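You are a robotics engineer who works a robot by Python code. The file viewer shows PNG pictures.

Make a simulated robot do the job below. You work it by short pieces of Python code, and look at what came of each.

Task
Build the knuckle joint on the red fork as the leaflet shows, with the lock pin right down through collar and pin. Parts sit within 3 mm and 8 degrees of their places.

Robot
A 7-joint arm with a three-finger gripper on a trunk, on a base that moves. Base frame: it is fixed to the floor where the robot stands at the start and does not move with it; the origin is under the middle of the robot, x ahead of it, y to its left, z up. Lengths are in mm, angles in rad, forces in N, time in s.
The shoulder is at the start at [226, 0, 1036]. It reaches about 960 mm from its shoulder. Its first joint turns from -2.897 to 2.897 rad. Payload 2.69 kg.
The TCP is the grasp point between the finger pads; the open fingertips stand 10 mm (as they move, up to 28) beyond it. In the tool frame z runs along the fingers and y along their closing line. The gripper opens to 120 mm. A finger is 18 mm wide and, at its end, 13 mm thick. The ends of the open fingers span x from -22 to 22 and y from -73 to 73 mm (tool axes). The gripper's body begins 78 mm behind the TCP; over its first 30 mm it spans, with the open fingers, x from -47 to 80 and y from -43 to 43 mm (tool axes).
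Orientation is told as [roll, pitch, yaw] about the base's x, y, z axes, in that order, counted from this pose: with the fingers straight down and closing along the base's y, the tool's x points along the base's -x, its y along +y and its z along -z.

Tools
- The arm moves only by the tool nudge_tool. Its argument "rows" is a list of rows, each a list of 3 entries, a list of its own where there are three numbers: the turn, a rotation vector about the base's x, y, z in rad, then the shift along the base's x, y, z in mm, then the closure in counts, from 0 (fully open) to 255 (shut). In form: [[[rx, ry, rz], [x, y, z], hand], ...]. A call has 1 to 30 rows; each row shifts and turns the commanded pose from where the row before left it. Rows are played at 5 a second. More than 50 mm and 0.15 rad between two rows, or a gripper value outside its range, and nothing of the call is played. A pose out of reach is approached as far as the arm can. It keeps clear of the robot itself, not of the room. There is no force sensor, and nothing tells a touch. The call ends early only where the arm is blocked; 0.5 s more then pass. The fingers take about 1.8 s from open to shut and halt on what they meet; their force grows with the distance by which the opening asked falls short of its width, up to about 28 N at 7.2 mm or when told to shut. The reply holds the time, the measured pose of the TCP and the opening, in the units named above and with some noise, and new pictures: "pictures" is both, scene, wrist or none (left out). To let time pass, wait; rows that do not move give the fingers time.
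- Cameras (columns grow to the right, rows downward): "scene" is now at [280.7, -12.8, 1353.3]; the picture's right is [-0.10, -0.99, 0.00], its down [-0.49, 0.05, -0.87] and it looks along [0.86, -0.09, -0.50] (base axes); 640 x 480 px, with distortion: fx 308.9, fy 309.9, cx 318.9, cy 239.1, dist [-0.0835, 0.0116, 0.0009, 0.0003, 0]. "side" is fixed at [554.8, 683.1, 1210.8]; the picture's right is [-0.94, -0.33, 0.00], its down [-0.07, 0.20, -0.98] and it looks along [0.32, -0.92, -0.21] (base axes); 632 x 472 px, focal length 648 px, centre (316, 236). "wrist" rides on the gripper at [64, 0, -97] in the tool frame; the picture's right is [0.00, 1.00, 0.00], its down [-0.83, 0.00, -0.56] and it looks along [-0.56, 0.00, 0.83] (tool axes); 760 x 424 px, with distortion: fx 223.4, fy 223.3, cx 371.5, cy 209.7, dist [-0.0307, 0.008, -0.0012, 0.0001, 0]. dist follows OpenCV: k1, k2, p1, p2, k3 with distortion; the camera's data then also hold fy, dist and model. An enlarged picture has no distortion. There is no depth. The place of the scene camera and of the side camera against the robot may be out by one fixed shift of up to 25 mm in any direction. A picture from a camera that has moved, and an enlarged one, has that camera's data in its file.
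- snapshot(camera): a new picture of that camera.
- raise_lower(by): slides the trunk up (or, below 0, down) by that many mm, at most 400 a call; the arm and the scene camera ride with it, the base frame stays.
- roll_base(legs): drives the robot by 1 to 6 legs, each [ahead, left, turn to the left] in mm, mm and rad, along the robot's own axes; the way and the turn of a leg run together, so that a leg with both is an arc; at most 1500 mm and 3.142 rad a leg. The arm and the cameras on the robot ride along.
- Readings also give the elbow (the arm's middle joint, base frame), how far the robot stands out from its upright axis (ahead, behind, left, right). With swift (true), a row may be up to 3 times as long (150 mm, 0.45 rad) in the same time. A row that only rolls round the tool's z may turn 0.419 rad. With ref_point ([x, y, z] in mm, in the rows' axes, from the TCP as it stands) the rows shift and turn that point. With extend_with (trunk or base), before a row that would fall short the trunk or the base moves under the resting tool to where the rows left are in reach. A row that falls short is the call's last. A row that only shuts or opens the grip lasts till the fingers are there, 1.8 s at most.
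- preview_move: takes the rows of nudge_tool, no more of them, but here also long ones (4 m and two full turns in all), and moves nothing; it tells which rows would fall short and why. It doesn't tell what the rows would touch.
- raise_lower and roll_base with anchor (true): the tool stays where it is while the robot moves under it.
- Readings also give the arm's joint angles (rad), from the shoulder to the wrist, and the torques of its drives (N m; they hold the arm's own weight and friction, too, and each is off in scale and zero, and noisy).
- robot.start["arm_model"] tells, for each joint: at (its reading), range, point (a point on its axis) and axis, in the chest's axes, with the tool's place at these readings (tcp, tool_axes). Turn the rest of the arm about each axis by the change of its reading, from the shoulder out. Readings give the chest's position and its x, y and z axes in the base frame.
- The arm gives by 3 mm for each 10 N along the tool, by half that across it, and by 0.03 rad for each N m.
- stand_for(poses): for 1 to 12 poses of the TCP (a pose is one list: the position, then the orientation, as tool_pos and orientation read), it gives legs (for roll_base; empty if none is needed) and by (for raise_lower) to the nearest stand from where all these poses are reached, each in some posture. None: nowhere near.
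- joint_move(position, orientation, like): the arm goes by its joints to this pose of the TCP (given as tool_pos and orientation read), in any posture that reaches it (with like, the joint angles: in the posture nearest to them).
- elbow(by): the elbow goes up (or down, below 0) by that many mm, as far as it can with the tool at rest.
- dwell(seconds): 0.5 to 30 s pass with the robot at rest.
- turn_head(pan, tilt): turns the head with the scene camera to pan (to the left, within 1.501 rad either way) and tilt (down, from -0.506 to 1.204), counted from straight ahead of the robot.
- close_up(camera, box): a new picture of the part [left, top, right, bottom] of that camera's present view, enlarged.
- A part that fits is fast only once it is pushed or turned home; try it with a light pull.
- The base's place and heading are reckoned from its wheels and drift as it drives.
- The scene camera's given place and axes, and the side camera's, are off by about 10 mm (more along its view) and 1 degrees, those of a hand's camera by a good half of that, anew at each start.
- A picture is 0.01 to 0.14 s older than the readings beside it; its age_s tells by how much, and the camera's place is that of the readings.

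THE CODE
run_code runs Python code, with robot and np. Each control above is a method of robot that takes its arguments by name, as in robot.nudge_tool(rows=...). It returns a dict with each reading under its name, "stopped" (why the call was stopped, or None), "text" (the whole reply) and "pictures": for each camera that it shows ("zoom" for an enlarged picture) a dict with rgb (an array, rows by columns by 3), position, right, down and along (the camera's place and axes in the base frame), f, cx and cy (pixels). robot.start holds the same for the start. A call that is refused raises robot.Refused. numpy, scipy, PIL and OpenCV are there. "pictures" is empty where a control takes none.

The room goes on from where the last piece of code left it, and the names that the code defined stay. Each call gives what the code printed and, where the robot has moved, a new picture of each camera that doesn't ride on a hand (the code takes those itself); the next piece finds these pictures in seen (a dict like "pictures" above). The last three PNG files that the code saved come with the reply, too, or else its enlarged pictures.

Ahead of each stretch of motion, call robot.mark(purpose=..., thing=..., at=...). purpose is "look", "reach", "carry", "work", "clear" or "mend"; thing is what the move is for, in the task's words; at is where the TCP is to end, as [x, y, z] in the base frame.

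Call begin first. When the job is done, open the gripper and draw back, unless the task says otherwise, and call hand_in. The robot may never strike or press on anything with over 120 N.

Request:
begin()

```text
The code runs in /workdir/runs/start0.
time_s: 0.0
tool_pos: [480.4, 186.8, 1113.3]
orientation: [0.0, 0.001, 0.002]
finger_gap: 119.9
joint angles: [-1.768, 1.944, 0.867, 2.012, 0.88, 1.97, 2.613]
joint torques: [-0.34, 11.33, -7.93, -4.51, 0.0, 0.02, -0.03]
elbow: [187.5, 325.3, 1190.3]
trunk travel left (down, up): [-613.0, 0.0]
robot x, y, heading: [0.1, 1.0, -0.002]
stands out: [531.0, 306.0, 403.0, 306.0]
chest position: [126.6, -0.1, 1036.8]
chest axes: [[1.0, 0.0, 0.0], [0.0, 1.0, 0.0], [0.0, 0.0, 1.0]]
head pan, tilt: [-0.101, 0.52]
at 0 s; pictures: scene, side
```

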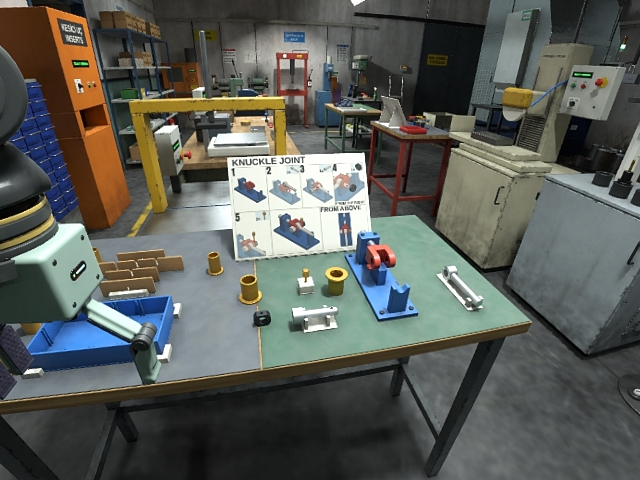

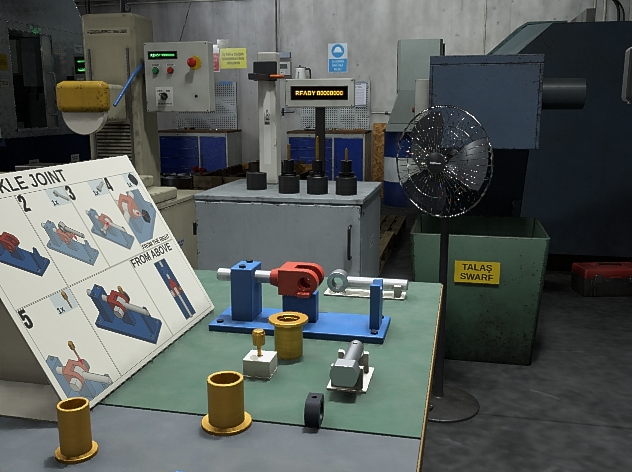

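```python
print(robot.start.keys())
print(robot.start['text'])
from PIL import Image
def save(p,name):
    Image.fromarray(np.asarray(p['rgb']).astype('uint8')).save(name)
r=robot.close_up(camera='scene',box=[222,148,378,265]); z1=r['pictures']['zoom']; save(z1,'a.png'); print({k:v for k,v in z1.items() if k!='rgb'}, z1['rgb'].shape)
r=robot.close_up(camera='scene',box=[230,225,430,345]); z2=r['pictures']['zoom']; save(z2,'b.png')
r=robot.close_up(camera='side',box=[190,240,430,440]); z3=r['pictures']['zoom']; save(z3,'c.png')
print(robot.start['arm_model'])
```

```text
dict_keys(['stopped', 'text', 'time_s', 'tool_pos', 'orientation', 'finger_gap', 'joint angles', 'joint torques', 'elbow', 'trunk travel left (down, up)', 'robot x, y, heading', 'stands out', 'chest position', 'chest axes', 'head pan, tilt', 'pictures', 'arm_model'])
time_s: 0.0
tool_pos: [480.4, 186.8, 1113.3]
orientation: [0.0, 0.001, 0.002]
finger_gap: 119.9
joint angles: [-1.768, 1.944, 0.867, 2.012, 0.88, 1.97, 2.613]
joint torques: [-0.34, 11.33, -7.93, -4.51, 0.0, 0.02, -0.03]
elbow: [187.5, 325.3, 1190.3]
trunk travel left (down, up): [-613.0, 0.0]
robot x, y, heading: [0.1, 1.0, -0.002]
stands out: [531.0, 306.0, 403.0, 306.0]
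chest position: [126.6, -0.1, 1036.8]
chest axes: [[1.0, 0.0, 0.0], [0.0, 1.0, 0.0], [0.0, 0.0, 1.0]]
head pan, tilt: [-0.101, 0.52]
{'position': array([ 280.7,  -12.8, 1353.3]), 'right': array([-0.1018, -0.9948,  0.    ]), 'down': array([-0.4939,  0.0505, -0.8681]), 'along': array([ 0.8636, -0.0883, -0.4964]), 'f': 1249.4, 'cx': 398.4, 'cy': 374.1, 'age_s': 0.026} (480, 640, 3)
{'at': [-1.76767, 1.94342, 0.86708, 2.01271, 0.88, 1.9703, 2.61258], 'range': [[-2.86234, 2.86234], [-1.15192, 2.16421], [-2.56563, 2.56563], [0.03491, 2.56563], [-2.86234, 2.86234], [-2.00713, 2.00713], [-3.00197, 3.00197]], 'point': [[100.0, 0.0, 100.0], [100.0, 0.0, 0.0], [80.3, 98.6, 39.3], [62.4, 325.9, 152.4], [160.2, 300.3, 217.9], [354.9, 186.5, 313.1], [354.9, 186.5, 243.1]], 'axis': [[0.0, 0.0, -1.0], [0.9807, 0.1956, 0.0], [-0.1822, 0.9134, 0.3641], [0.5803, 0.3988, -0.7101], [0.7954, -0.4648, 0.389], [0.5045, 0.8634, -0.0001], [0.0, -0.0001, -1.0]], 'slides': [False, False, False, False, False, False, False], 'tcp': [355.0, 186.5, 77.7], 'tool_axes': [[-1.0, -0.0002, 0.0], [-0.0002, 1.0, -0.0001], [0.0, -0.0001, -1.0]]}
at 0 s; pictures: a.png, b.png, c.png
```

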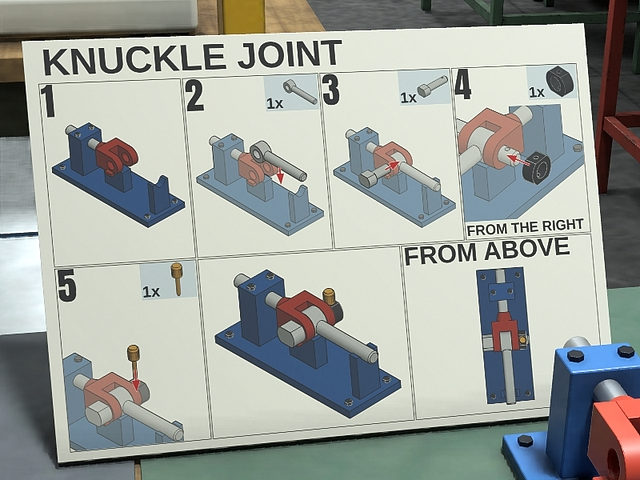

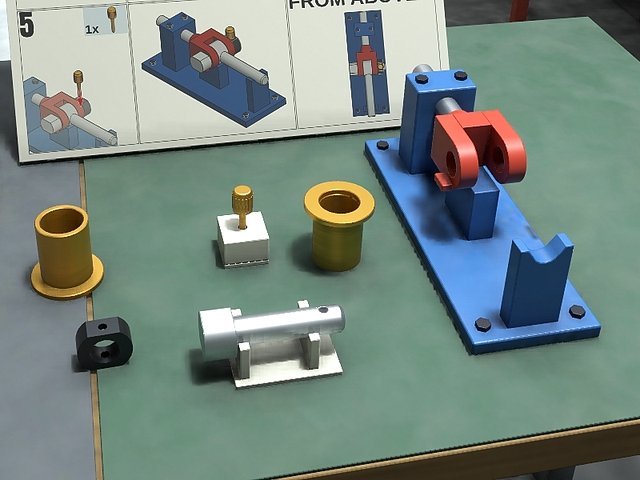

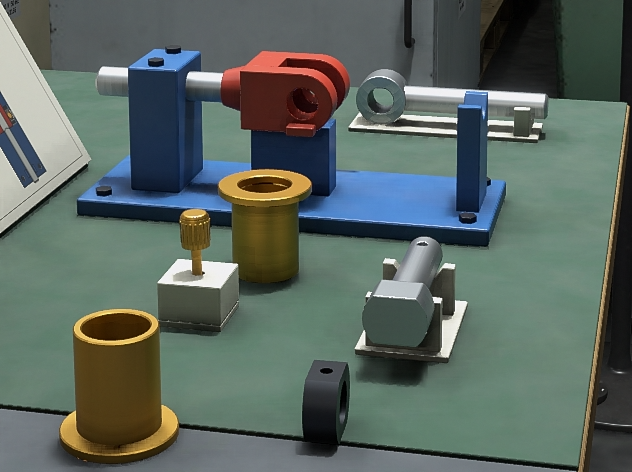

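```python
def zoom(cam,box,name=None):
    r=robot.close_up(camera=cam,box=box); z=r['pictures']['zoom']
    if name: save(z,name)
    return z
zoom('scene',[262,160,338,212],'a.png');zoom('scene',[320,158,372,210],'b.png');zoom('scene',[228,205,325,262],'c.png')
```

```text
at 0 s; pictures: a.png, b.png, c.png
```

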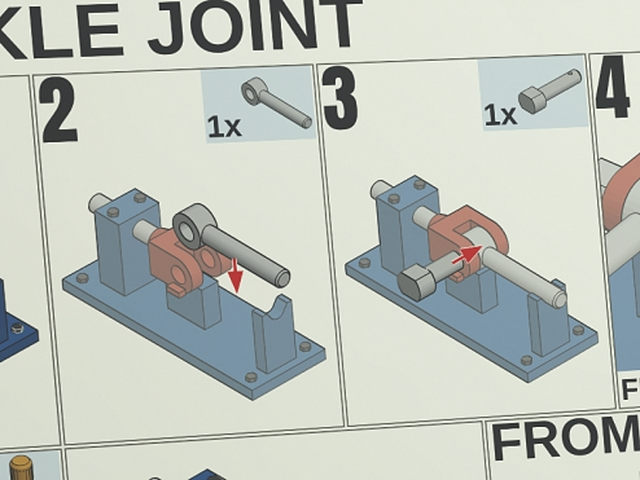

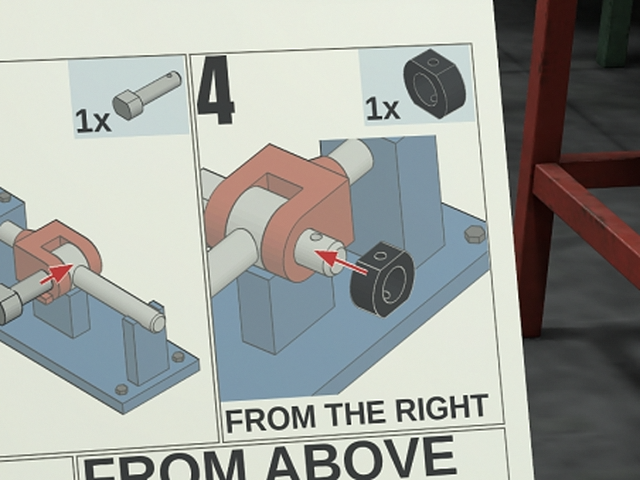

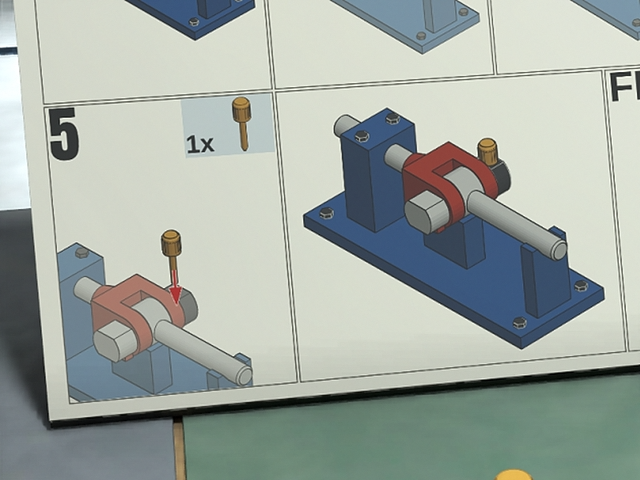

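```python
zoom('scene',[318,200,378,250],'a.png');zoom('scene',[270,208,324,256],'b.png');zoom('scene',[420,255,500,320],'c.png')
```

```text
at 0 s; pictures: a.png, b.png, c.png
```

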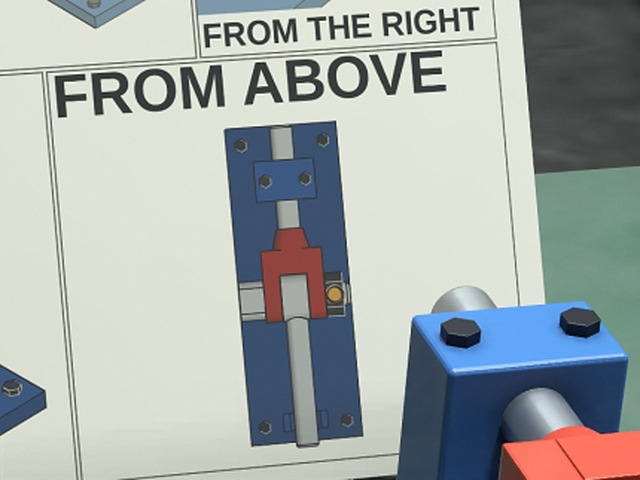

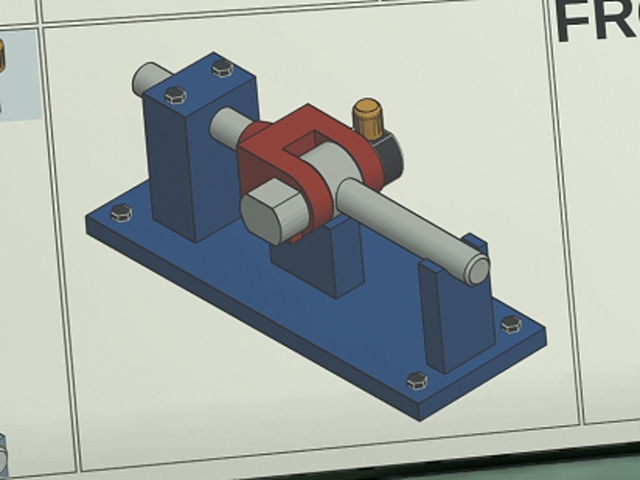

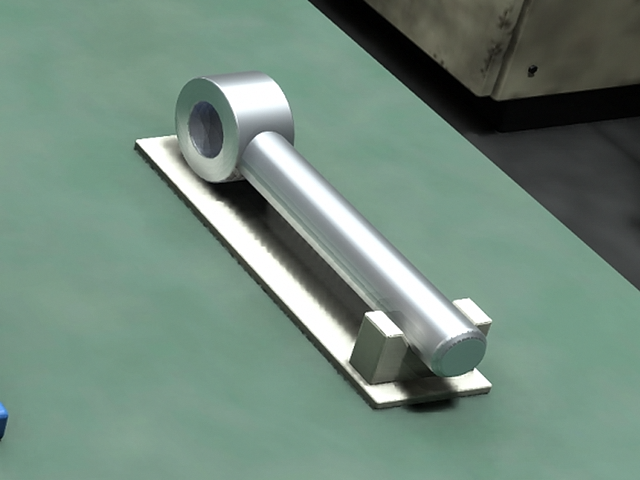

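```python
Z={}
Z['sc_fix']=zoom('scene',[335,222,435,327],'a.png')
Z['sd_fix']=zoom('side',[200,245,400,360],'b.png')
Z['sc_fork']=zoom('scene',[355,228,409,278],'c.png')
for k in Z: print(k,{a:b for a,b in Z[k].items() if a!='rgb'})
```

```text
sc_fix {'position': array([ 280.7,  -12.8, 1353.3]), 'right': array([-0.1018, -0.9948,  0.    ]), 'down': array([-0.4939,  0.0505, -0.8681]), 'along': array([ 0.8636, -0.0883, -0.4964]), 'f': 1393.3, 'cx': 16.9, 'cy': 78.0, 'age_s': 0.026}
sd_fix {'position': array([ 554.8,  683.1, 1210.8]), 'right': array([-0.9438, -0.3305,  0.    ]), 'down': array([-0.0696,  0.1988, -0.9776]), 'along': array([ 0.323 , -0.9226, -0.2107]), 'f': 2049.0, 'cx': 366.6, 'cy': 25.9, 'age_s': 0.07}
sc_fork {'position': array([ 280.7,  -12.8, 1353.3]), 'right': array([-0.1018, -0.9948,  0.    ]), 'down': array([-0.4939,  0.0505, -0.8681]), 'along': array([ 0.8636, -0.0883, -0.4964]), 'f': 2951.8, 'cx': -286.7, 'cy': 106.5, 'age_s': 0.026}
at 0 s; pictures: a.png, b.png, c.png
```

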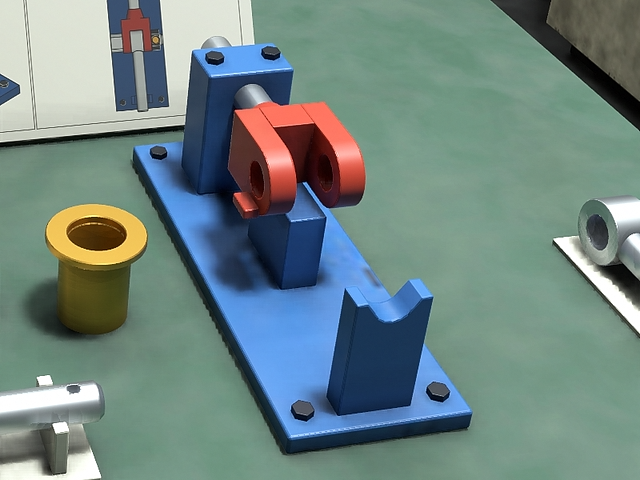

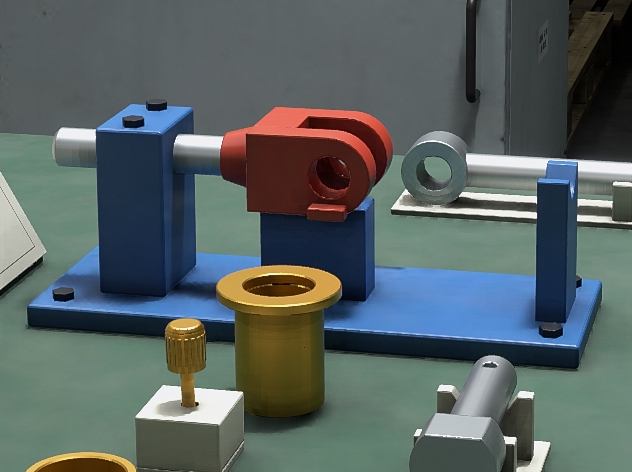

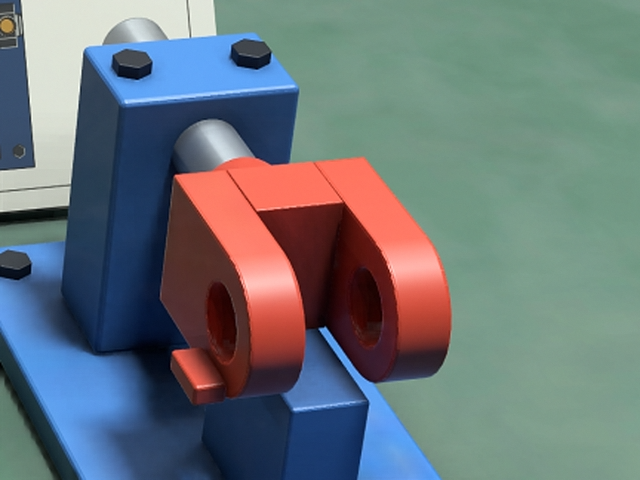

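```python
Z['sd_fork']=zoom('side',[240,245,345,325],'a.png')
Z['sd_rod']=zoom('side',[315,250,420,330],'b.png')
Z['sd_pin']=zoom('side',[285,330,400,435],'c.png')
```

```text
at 0 s; pictures: a.png, b.png, c.png
```

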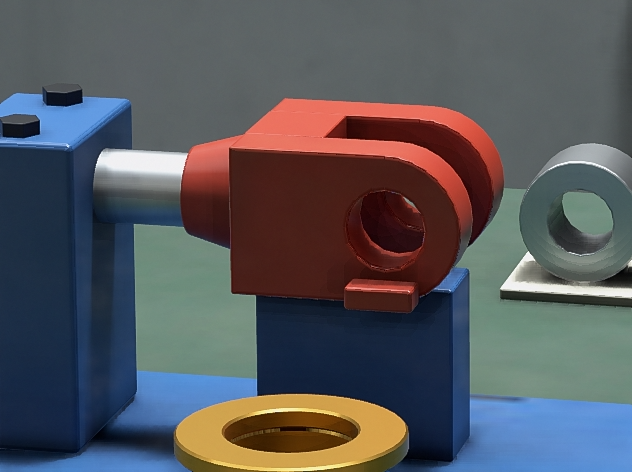

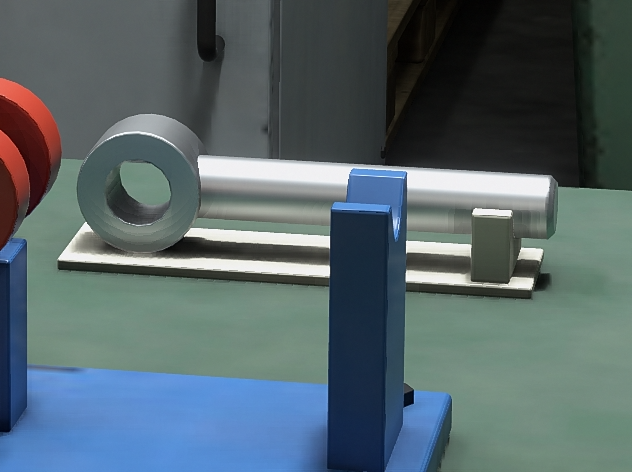

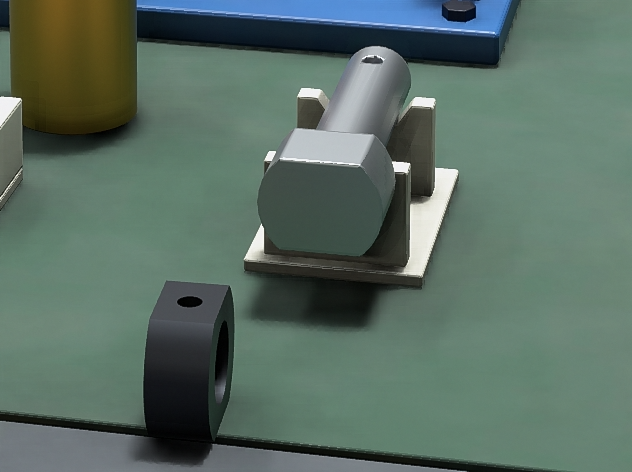

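```python
Z['sc_pin']=zoom('scene',[285,295,345,340],'a.png')
Z['sc_col']=zoom('scene',[236,297,290,338],'b.png')
Z['sc_lock']=zoom('scene',[290,260,350,302],'c.png')
Z['sc_rod']=zoom('scene',[420,255,500,320])
Z['sd_lock']=zoom('side',[220,305,325,385])
```

```text
at 0 s; pictures: a.png, b.png, c.png
```

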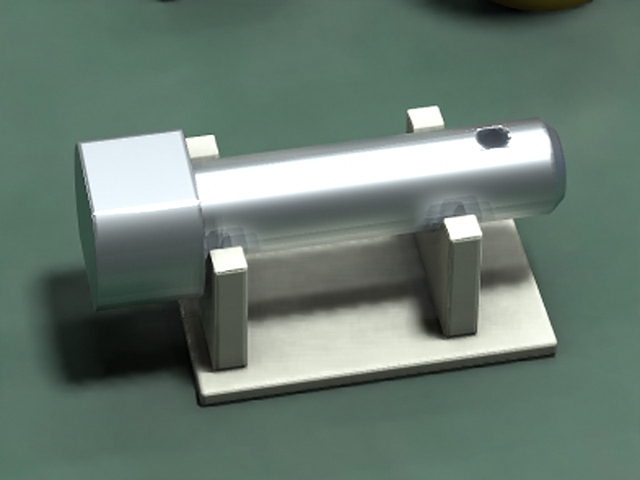

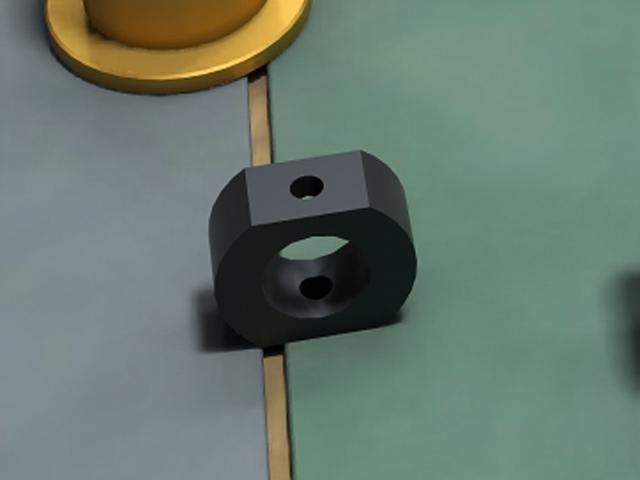

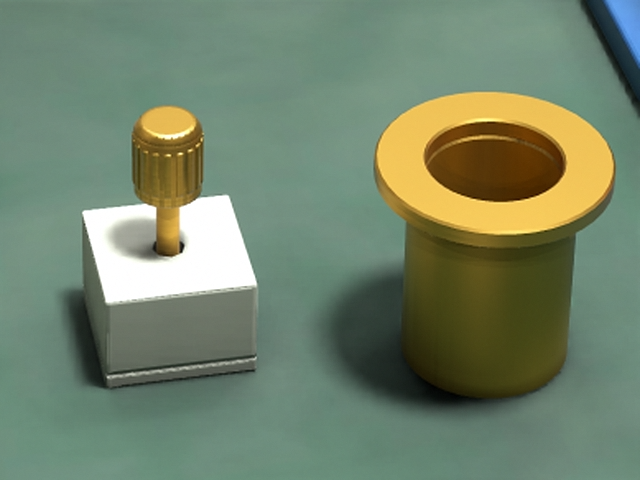

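```python
import cv2
def ray(z,u,v):
    d=np.array(z['along'])+np.array(z['right'])*(u-z['cx'])/z['f']+np.array(z['down'])*(v-z['cy'])/z.get('fy',z['f'])
    return np.array(z['position'],float), d/np.linalg.norm(d)
def tri(obs):
    A=np.zeros((3,3));b=np.zeros(3)
    rs=[ray(*o) for o in obs]
    for o,d in rs:
        M=np.eye(3)-np.outer(d,d);A+=M;b+=M@o
    p=np.linalg.solve(A,b)
    return p,[round(float(np.linalg.norm(np.cross(p-o,d))),1) for o,d in rs]
C={
'boltL':[('sc_fork',131,60),('sd_fork',19,118)],
'boltR':[('sc_fork',250,49),('sd_fork',62,87)],
'forkRL':[('sc_fork',176,175),('sd_fork',230,148)],
'forkRR':[('sc_fork',365,158),('sd_fork',285,99)],
'slotL':[('sc_fork',257,211),('sd_fork',325,138)],
'slotR':[('sc_fork',344,203),('sd_fork',346,117)],
'holeL':[('sc_fork',222,322),('sd_fork',385,231)],
'plateFL':[('sc_fix',287,438),('sd_fix',580,348)],
'plateFR':[('sc_fix',472,413),('sd_fix',602,280)],
'plateBL':[('sc_fix',134,148),('sd_fix',27,307)],
'VL':[('sc_fix',357,307),('sd_rod',390,209)],
'VR':[('sc_fix',433,296),('sd_rod',407,175)],
'colhole':[('sc_col',306,187),('sd_pin',190,301)],
'pinhole':[('sc_pin',492,136),('sd_pin',372,60)],
'pinhead_FL':[('sc_pin',93,215),('sd_pin',364,164)],
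'pinhead_BL':[('sc_pin',79,143),('sd_pin',279,160)],
'pinhead_FR':[('sc_pin',199,203),('sd_pin',374,134)],
'pinhead_BR':[('sc_pin',182,130),('sd_pin',295,129)],
'locktop':[('sc_lock',167,120),('sd_fix',185,324)],
'eyeL':[('sc_rod',205,129),('sd_rod',138,192)],
'rodend':[('sc_rod',461,355),('sd_rod',556,207)],
'bushtop':[('sc_lock',495,159),('sd_fix',279,286)],
}
P0={}
for k,o in C.items():
    p,e=tri([(Z[a],u,v) for a,u,v in o]);P0[k]=p;print(k,p.round(1),e)
r=robot.snapshot(camera='wrist');w0=r['pictures']['wrist'];save(w0,'a.png');print({a:b for a,b in w0.items() if a!='rgb'})
```

```text
boltL [ 987.2 -202.4  954.4] [0.8, 0.8]
boltR [ 991.  -237.4  954. ] [0.7, 0.7]
forkRL [ 926.5 -200.7  952.6] [1.5, 1.5]
forkRR [ 931.9 -253.1  952. ] [1.0, 1.0]
slotL [ 906.5 -217.   952.9] [1.4, 1.4]
slotR [ 909.6 -240.9  952.2] [1.2, 1.2]
holeL [ 885.3 -204.1  933.5] [1.7, 1.7]
plateFL [ 758.7 -192.1  868.5] [2.8, 2.8]
plateFR [ 769.5 -288.6  867.2] [1.3, 1.3]
plateBL [1030.2 -165.8  863.9] [1.6, 1.6]
VL [ 771.8 -222.3  937.2] [1.4, 1.4]
VR [ 777.1 -261.1  935.6] [2.0, 2.0]
colhole [777.3  59.5 889.7] [3.8, 3.8]
pinhole [773.  -89.7 896.5] [2.8, 2.8]
pinhead_FL [752.6  -8.3 901.2] [3.6, 3.6]
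pinhead_BL [775.2  -6.1 899.7] [3.4, 3.4]
pinhead_FR [755.4 -29.1 900.4] [3.1, 3.1]
pinhead_BR [777.1 -27.  899.7] [3.2, 3.2]
locktop [889.4 -42.8 916.9] [2.9, 2.9]
eyeL [ 897.1 -412.4  876.5] [0.5, 0.5]
rodend [ 770.6 -435.7  877.9] [1.0, 1.0]
bushtop [ 877.1 -116.4  909.9] [2.5, 2.5]
{'position': array([ 417.7,  184.5, 1211.2]), 'right': array([-4.8e-03,  1.0e+00, -9.0e-04]), 'down': array([0.8309, 0.0045, 0.5563]), 'along': array([ 0.5563,  0.0018, -0.8309]), 'f': 223.4, 'cx': 371.5, 'cy': 209.7, 'fy': 223.3, 'dist': array([-0.0307,  0.008 , -0.0012,  0.0001,  0.    ]), 'model': 'radial', 'age_s': 0.028}
at 0 s; pictures: a.png
```

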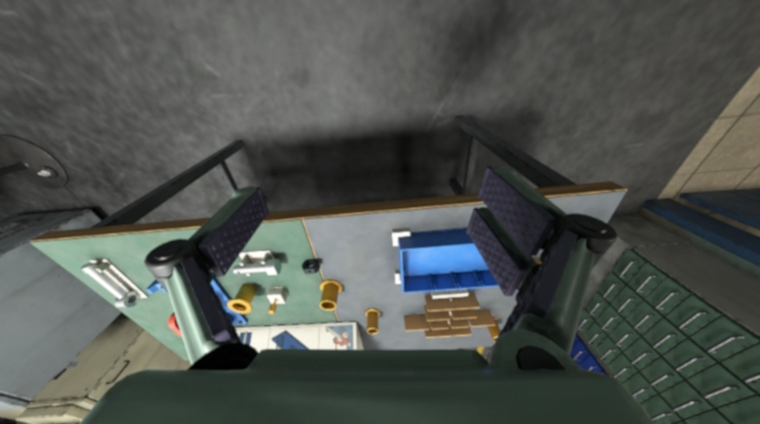

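```python
from scipy.spatial.transform import Rotation as Rot
d=np.deg2rad
poses=[[855,-428,900,0,0,d(4)],[845,-233,955,0,0,d(5.5)],[765,-17,910,0,0,d(95)],[884,-190,955,0,0,d(95.5)],[777,60,895,0,0,d(8)],[892,-300,955,0,0,d(95.5)],[889,-43,930,0,0,d(95)],[892,-265,1030,0,0,d(95)],[855,-428,1030,0,0,d(4)]]
r=robot.stand_for(poses=poses);print(r['text'])
zoom('wrist',[130,150,640,400],'a.png')
zoom('scene',[0,230,200,420],'b.png')
Z['sd_col']=zoom('side',[262,375,367,454],'c.png')
for k in ['sc_col','sd_fork','sd_pin','sc_pin','sc_lock','sd_rod']: print(k,Z[k]['f'])
```

```text
legs: [[225.0, -75.0, 0.0]]
by: 0.0
sc_col 3518.6
sd_fork 3825.6
sd_pin 2914.7
sc_pin 3246.3
sc_lock 3279.7
sd_rod 3825.6
at 0 s; pictures: scene, side, a.png, b.png, c.png
```

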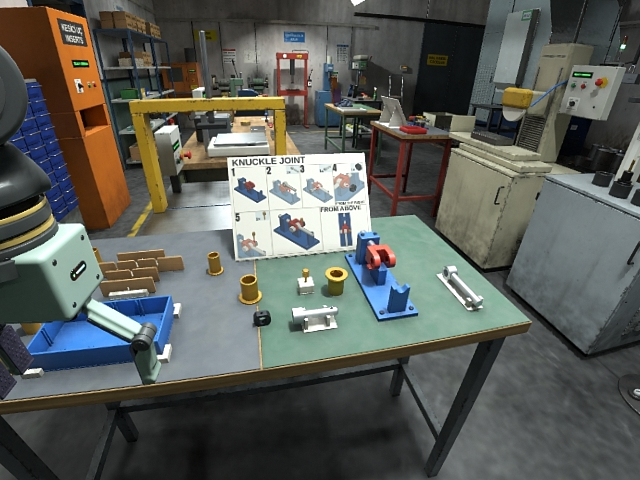

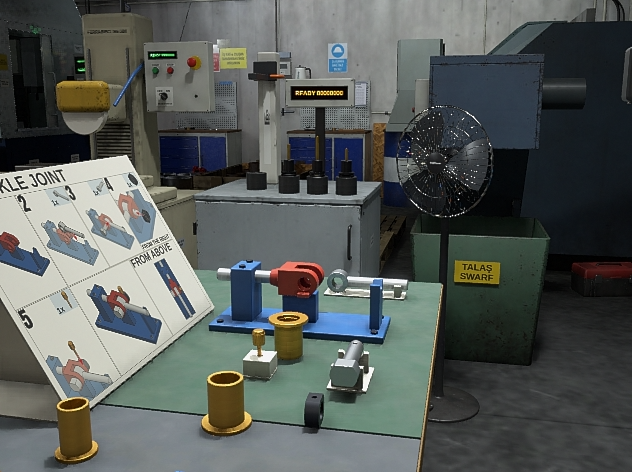

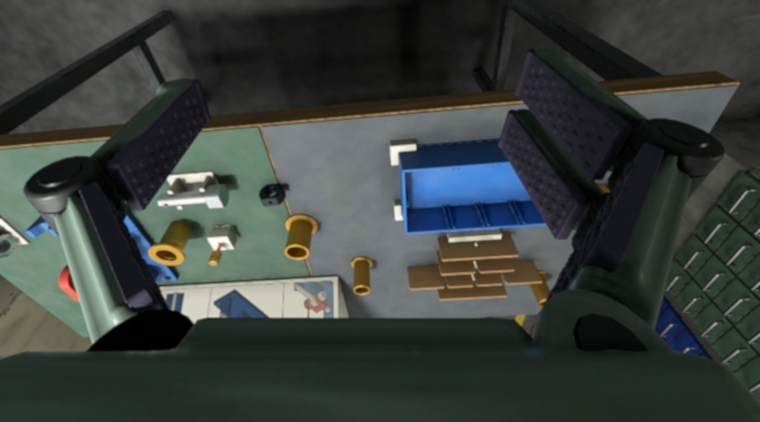

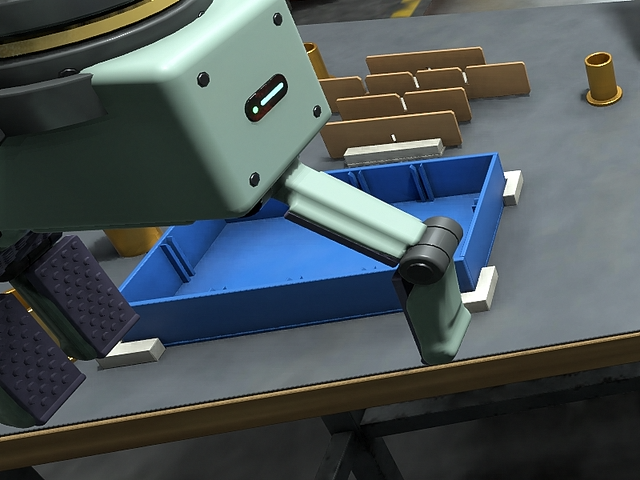

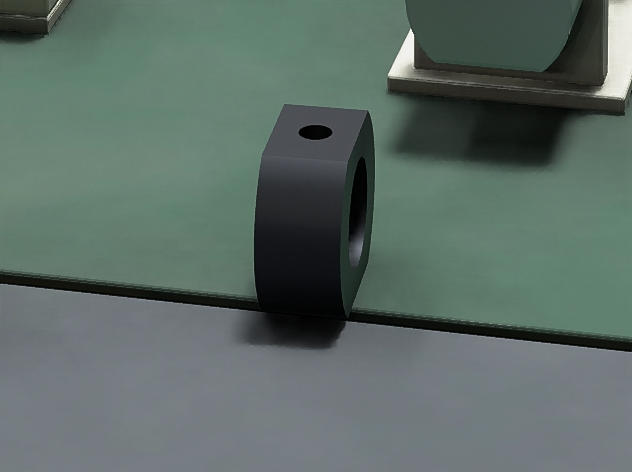

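```python
from scipy.optimize import least_squares
AM=robot.start['arm_model']
R0=np.diag([-1.,1.,-1.])
def Rtool(o): return Rot.from_euler('xyz',o).as_matrix()@R0
def fk(q):
    R=np.eye(3);t=np.zeros(3);pts=[]
    for i in range(7):
        a=np.array(AM['axis'][i]);a/=np.linalg.norm(a);p=np.array(AM['point'][i])
        pts.append(R@p+t)
        Ri=Rot.from_rotvec(a*(q[i]-AM['at'][i])).as_matrix()
        t=t+R@(p-Ri@p);R=R@Ri
    return R@np.array(AM['tcp'])+t, R@np.array(AM['tool_axes']).T, pts
lo,hi=np.array(AM['range']).T
def ik(p,Rt,q0):
    def f(q):
        a,b,_=fk(q)
        return np.r_[(a-p),300*Rot.from_matrix(b@Rt.T).as_rotvec(),1.0*(q-q0)]
    s=least_squares(f,np.clip(q0,lo+1e-3,hi-1e-3),bounds=(lo,hi));return s.x,np.linalg.norm(s.fun[:6])
seq=[[855,-428,1000,4],[855,-428,900,4],[845,-233,1020,5.5],[845,-233,955,5.5],[765,-17,910,95],[884,-110,955,95.5],[884,-190,955,95.5],[777,60,895,8],[892,-300,1020,95.5],[892,-270,955,95.5],[889,-43,930,95],[892,-265,1030,95]]
for bx,by in [(200,-170),(170,-200),(225,-75)]:
    ch=np.array([126.6+bx,by,1036.8]);q=np.array(AM['at']);cur=np.array([480+bx,187+by,1113,0.])
    print(bx,by)
    for s in seq:
        s=np.array(s,float)
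        for t in np.linspace(0.2,1,5):
            c=cur+(s-cur)*t
            q,e=ik(c[:3]-ch,Rtool([0,0,d(c[3])]),q)
        cur=s;print(s,q.round(2),round(e,1),(fk(q)[2][3]+ch).round())
```

```text
200 -170
[ 855. -428. 1000.    4.] [-0.37  2.12  1.54  1.66  1.02  1.55  1.79] 0.0 [ 725.  -91. 1225.]
[ 855. -428.  900.    4.] [-0.36  2.01  1.68  1.77  1.16  1.39  1.72] 0.0 [ 745.  -87. 1186.]
[ 845.  -233.  1020.     5.5] [-0.95  2.1   1.33  1.9   1.    1.6   2.02] 0.0 [ 634.   59. 1224.]
[ 845.  -233.   955.     5.5] [-0.94  2.03  1.44  1.99  1.1   1.5   1.98] 0.0 [ 644.   68. 1201.]
[765. -17. 910.  95.] [-1.62  2.16  1.53  2.21  1.06  1.26  0.96] 0.0 [ 448.  129. 1239.]
[ 884.  -110.   955.    95.5] [-1.14  2.16  1.6   1.86  1.    1.39  0.81] 0.0 [ 584.   87. 1237.]
[ 884.  -190.   955.    95.5] [-0.97  2.16  1.59  1.87  1.    1.39  0.63] 0.0 [ 624.   57. 1238.]
[777.  60. 895.   8.] [-1.64  1.81  1.46  2.07  1.3   1.55  2.57] 0.0 [ 436.  180. 1128.]
[ 892.  -300.  1020.    95.5] [-0.69  2.16  1.5   1.69  0.97  1.56  0.46] 0.0 [ 679.   -9. 1240.]
[ 892.  -270.   955.    95.5] [-0.76  2.09  1.57  1.81  1.06  1.45  0.46] 0.0 [ 677.   20. 1216.]
[889. -43. 930.  95.] [-1.23  1.99  1.56  1.82  1.16  1.48  0.9 ] 0.0 [ 570.  127. 1185.]
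[ 892. -265. 1030.   95.] [-0.78  2.16  1.47  1.7   0.97  1.58  0.52] 0.0 [ 662.   13. 1241.]
170 -200
[ 855. -428. 1000.    4.] [-0.42  2.11  1.56  1.61  1.03  1.56  1.88] 0.0 [ 692. -105. 1223.]
[ 855. -428.  900.    4.] [-0.42  2.    1.69  1.73  1.16  1.4   1.82] 0.0 [ 712.  -99. 1184.]
[ 845.  -233.  1020.     5.5] [-0.96  2.1   1.39  1.81  1.01  1.6   2.14] 0.0 [ 601.   32. 1225.]
[ 845.  -233.   955.     5.5] [-0.96  2.03  1.48  1.9   1.11  1.5   2.09] 0.0 [ 610.   42. 1200.]
[765. -17. 910.  95.] [-1.56  2.16  1.61  2.08  1.05  1.27  1.06] 0.0 [ 435.   99. 1237.]
[ 884.  -110.   955.    95.5] [-1.1   2.16  1.67  1.74  1.    1.4   0.92] 0.0 [ 564.   53. 1234.]
[ 884.  -190.   955.    95.5] [-0.96  2.16  1.66  1.77  1.    1.39  0.75] 0.0 [ 597.   26. 1236.]
[777.  60. 895.   8.] [-1.59  1.85  1.52  1.92  1.29  1.52  2.67] 0.0 [ 426.  146. 1139.]
[ 892.  -300.  1020.    95.5] [-0.7   2.16  1.56  1.61  0.98  1.56  0.57] 0.0 [ 647.  -35. 1239.]
[ 892.  -270.   955.    95.5] [-0.77  2.09  1.62  1.72  1.06  1.46  0.57] 0.0 [ 645.   -7. 1215.]
[889. -43. 930.  95.] [-1.18  2.    1.63  1.68  1.15  1.47  1.02] 0.0 [ 553.   90. 1186.]
[ 892. -265. 1030.   95.] [-0.78  2.16  1.52  1.61  0.98  1.59  0.64] 0.0 [ 632.  -15. 1240.]
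225 -75
[ 855. -428. 1000.    4.] [-0.1   2.09  1.6   1.51  1.05  1.58  1.66] 0.0 [ 766.  -78. 1215.]
[ 855. -428.  900.    4.] [-0.1   1.98  1.71  1.63  1.17  1.42  1.6 ] 0.0 [ 786.  -75. 1176.]
[ 845.  -233.  1020.     5.5] [-0.72  2.11  1.34  1.9   0.99  1.59  1.79] 0.0 [ 705.   99. 1228.]
[ 845.  -233.   955.     5.5] [-0.71  2.04  1.45  1.99  1.09  1.49  1.75] 0.0 [ 717.  105. 1204.]
[765. -17. 910.  95.] [-1.5   2.16  1.42  2.37  1.04  1.25  0.66] 0.0 [ 507.  217. 1242.]
[ 884.  -110.   955.    95.5] [-0.99  2.16  1.54  1.96  1.    1.38  0.56] 0.0 [ 643.  156. 1239.]
[ 884.  -190.   955.    95.5] [-0.78  2.16  1.57  1.91  1.    1.39  0.4 ] 0.0 [ 688.  110. 1238.]
[777.  60. 895.   8.] [-1.57  1.77  1.38  2.28  1.29  1.58  2.27] 0.0 [ 487.  276. 1116.]
[ 892.  -300.  1020.    95.5] [-0.46  2.16  1.53  1.65  0.98  1.56  0.28] 0.0 [ 734.   25. 1239.]
[ 892.  -270.   955.    95.5] [-0.54  2.1   1.59  1.79  1.06  1.45  0.26] 0.0 [ 737.   55. 1217.]
[889. -43. 930.  95.] [-1.12  2.01  1.51  1.97  1.14  1.45  0.65] 0.0 [ 624.  202. 1193.]
[ 892. -265. 1030.   95.] [-0.56  2.16  1.48  1.69  0.97  1.58  0.32] 0.0 [ 721.   53. 1241.]
at 0 s; pictures: none, as the robot has not moved
```

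```python
robot.mark(purpose='reach',thing='eye rod',at=[670,7,1113])
r=robot.roll_base(legs=[[190,-180,0]]);print(r['text'])
```

```text
time_s: 2.1
tool_pos: [668.9, 5.3, 1113.5]
orientation: [-0.001, 0.002, -0.005]
finger_gap: 119.9
joint angles: [-1.768, 1.944, 0.867, 2.012, 0.88, 1.97, 2.613]
joint torques: [-0.15, 11.07, -8.52, -4.49, -0.02, -0.12, -0.02]
elbow: [376.3, 148.6, 1188.4]
trunk travel left (down, up): [-613.0, 0.0]
robot x, y, heading: [184.7, -175.5, -0.006]
stands out: [530.0, 306.0, 403.0, 306.0]
chest position: [313.1, -178.8, 1035.9]
chest axes: [[1.0, -0.0052, 0.0004], [0.0052, 1.0, -0.0005], [-0.0004, 0.0005, 1.0]]
head pan, tilt: [-0.101, 0.52]
at 2 s; pictures: scene, side
```

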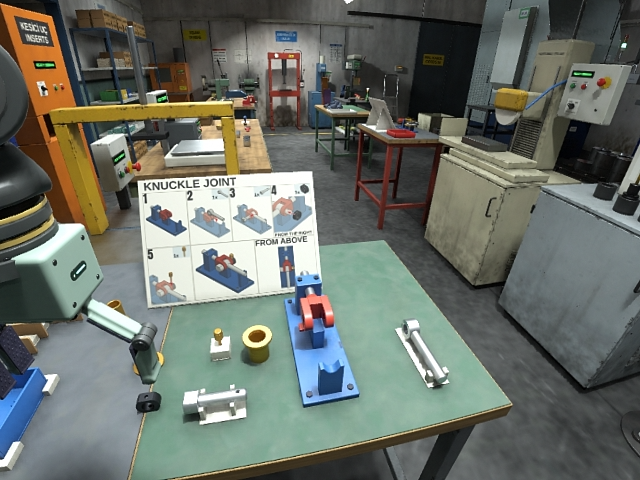

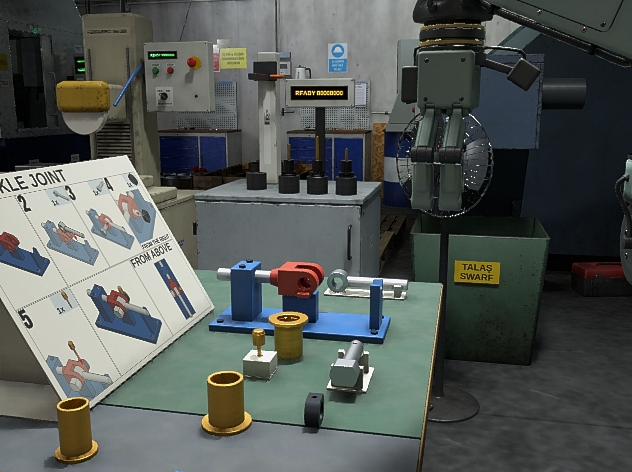

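```python
Z['s2_fix']=zoom('scene',[255,268,395,412],'a.png')
Z['s2_fork']=zoom('scene',[281,270,361,345],'b.png')
Z['s2_rod']=zoom('scene',[380,313,476,395],'c.png')
print({a:b for a,b in Z['s2_fix'].items() if a!='rgb'})
```

```text
{'position': array([ 468.3, -191.9, 1353.4]), 'right': array([-1.069e-01, -9.943e-01,  4.000e-04]), 'down': array([-0.4932,  0.0527, -0.8683]), 'along': array([ 0.8633, -0.0931, -0.496 ]), 'f': 996.8, 'cx': 299.7, 'cy': -93.1, 'age_s': 0.049}
at 2 s; pictures: a.png, b.png, c.png
```

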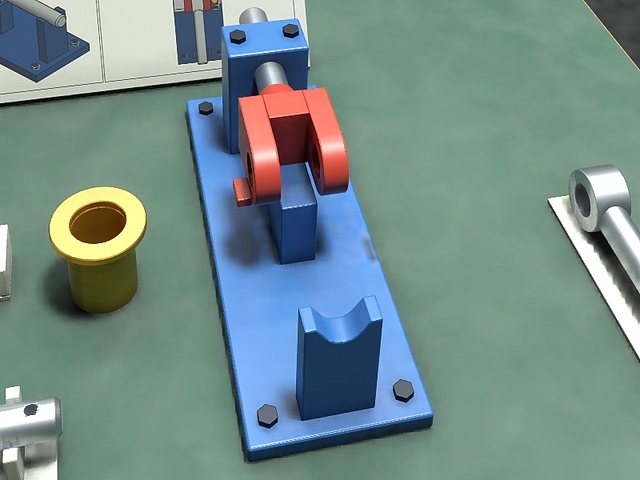

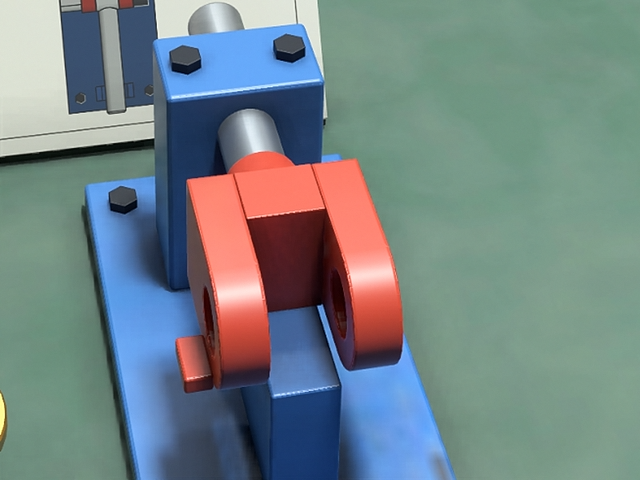

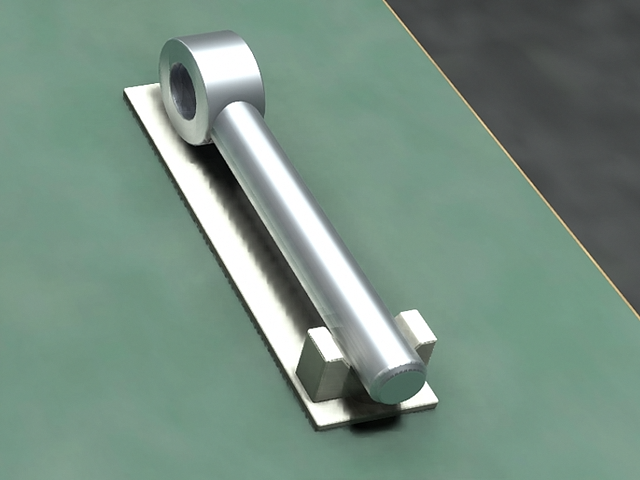

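```python
Z['s2_pin']=zoom('scene',[176,374,254,430],'a.png')
Z['s2_col']=zoom('scene',[122,382,176,422],'b.png')
Z['s2_lock']=zoom('scene',[203,318,277,370],'c.png')
```

```text
at 2 s; pictures: a.png, b.png, c.png
```

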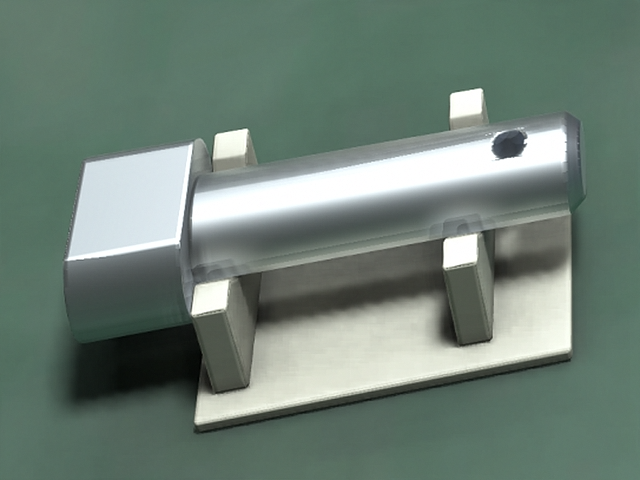

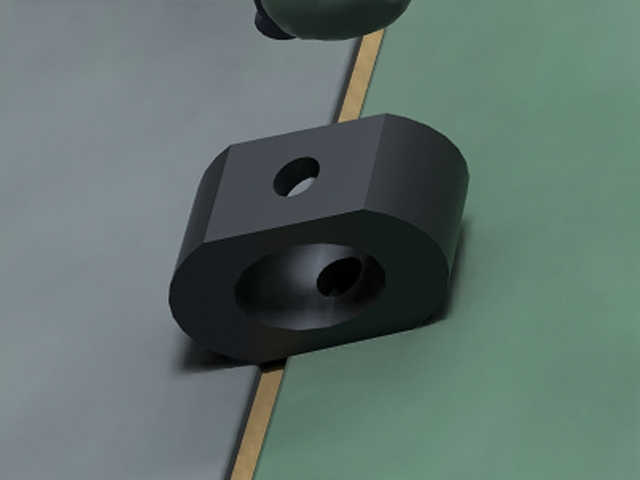

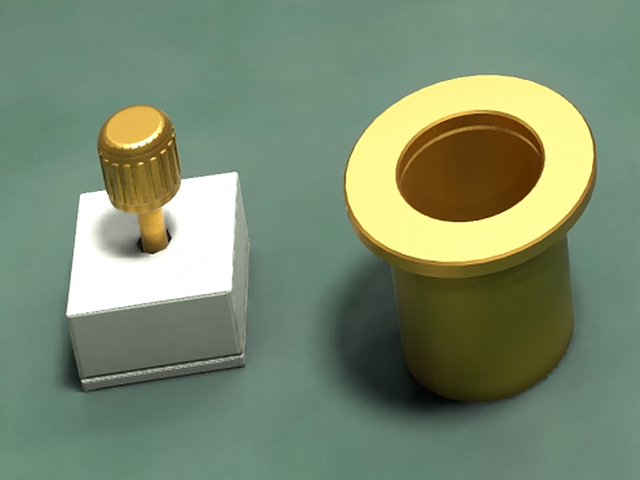

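```python
Z['sd_grip']=zoom('side',[385,30,555,225],'a.png')
r=robot.snapshot(camera='wrist');w1=r['pictures']['wrist'];save(w1,'b.png');print(r['text'])
Z['w1']=zoom('wrist',[230,90,470,240],'c.png');print({a:b for a,b in Z['w1'].items() if a!='rgb'})
```

```text
taken
{'position': array([ 605.1,    5.2, 1209.6]), 'right': array([ 1.e-04,  1.e+00, -1.e-04]), 'down': array([8.315e-01, 1.000e-04, 5.555e-01]), 'along': array([ 5.555e-01, -2.000e-04, -8.315e-01]), 'f': 618.1, 'cx': 441.1, 'cy': 336.2, 'age_s': 0.051}
at 2 s; pictures: a.png, b.png, c.png
```

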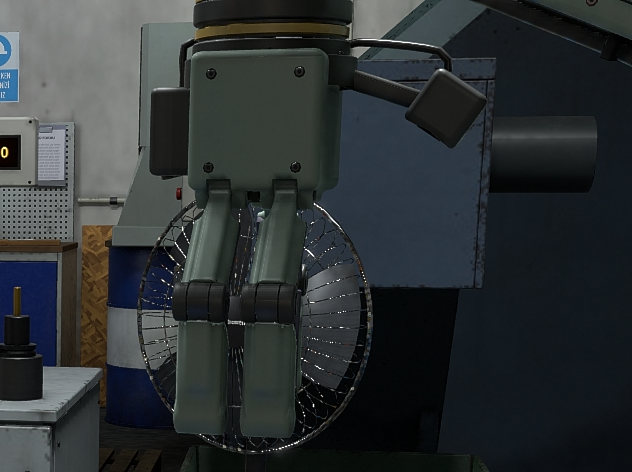

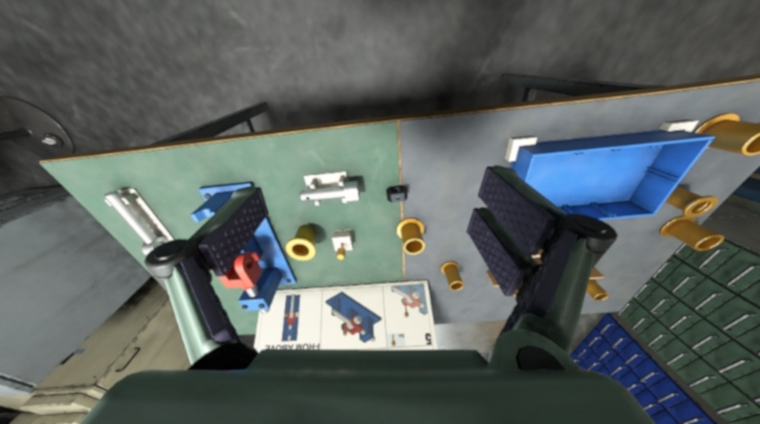

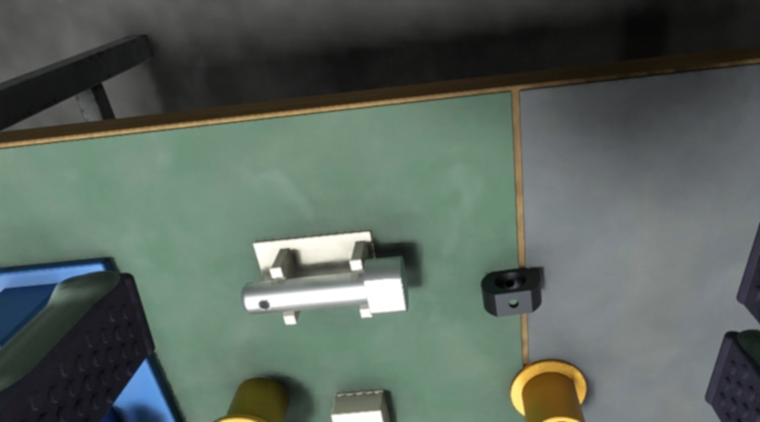

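```python
Z['w1_pin']=zoom('wrist',[290,155,417,226],'a.png')
Z['w1_lock']=zoom('wrist',[265,205,392,276],'b.png')
Z['w1_fork']=zoom('wrist',[190,240,317,316],'c.png')
```

```text
at 2 s; pictures: a.png, b.png, c.png
```

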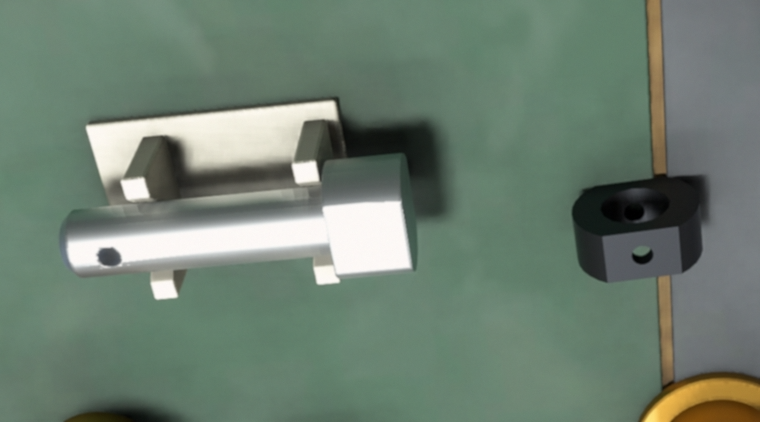

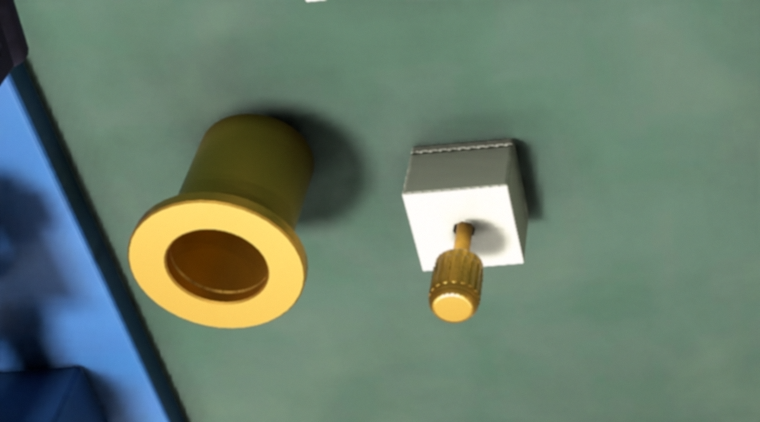

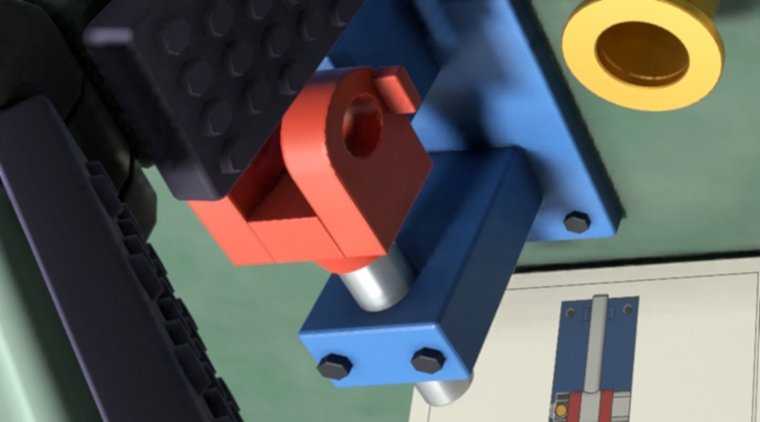

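```python
Z['w1_padR']=zoom('wrist',[420,160,660,300],'a.png')
Z['w1_padL']=zoom('wrist',[110,160,350,300],'b.png')
Z['s2_finger']=zoom('scene',[0,280,180,415],'c.png')
def proj(z,P):
    P=np.atleast_2d(P)-np.array(z['position']);x=P@np.array(z['right']);y=P@np.array(z['down']);w=P@np.array(z['along'])
    x=x/w;y=y/w
    if 'dist' in z:
        k1,k2,p1,p2,k3=z['dist'];r2=x*x+y*y;s=1+k1*r2+k2*r2*r2+k3*r2**3
        x,y=x*s+2*p1*x*y+p2*(r2+2*x*x),y*s+p1*(r2+2*y*y)+2*p2*x*y
    return np.c_[z['f']*x+z['cx'],z.get('fy',z['f'])*y+z['cy']]
p=np.array([668.9,5.3,1113.5]);Rt=Rtool([-0.001,0.002,-0.005])
for nm,pts in [('w1_padR',[(22,60,10),(4,60,10),(-4,60,10),(-22,60,10),(22,60,-25),(-22,60,-25)]),('w1_padL',[(9,-60,10),(-9,-60,10),(-9,-60,-25)]),('sd_grip',[(22,73,10),(4,73,10),(-4,73,10),(-22,73,10)]),('s2_finger',[(9,-60,10),(9,-73,10),(22,60,10),(-22,60,10)])]:
    print(nm,proj(Z[nm],p+np.array(pts)@Rt.T).round())
```

```text
w1_padR [[227.   8.]
 [197. 100.]
 [186. 136.]
 [162. 208.]
 [351. 113.]
 [241. 343.]]
w1_padL [[475.  73.]
 [501. 155.]
 [412. 285.]]
sd_grip [[233. 443.]
 [187. 440.]
 [167. 439.]
 [122. 436.]]
s2_finger [[540. 317.]
 [584. 313.]
 [ 73. 399.]
 [187. 265.]]
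at 2 s; pictures: a.png, b.png, c.png
```

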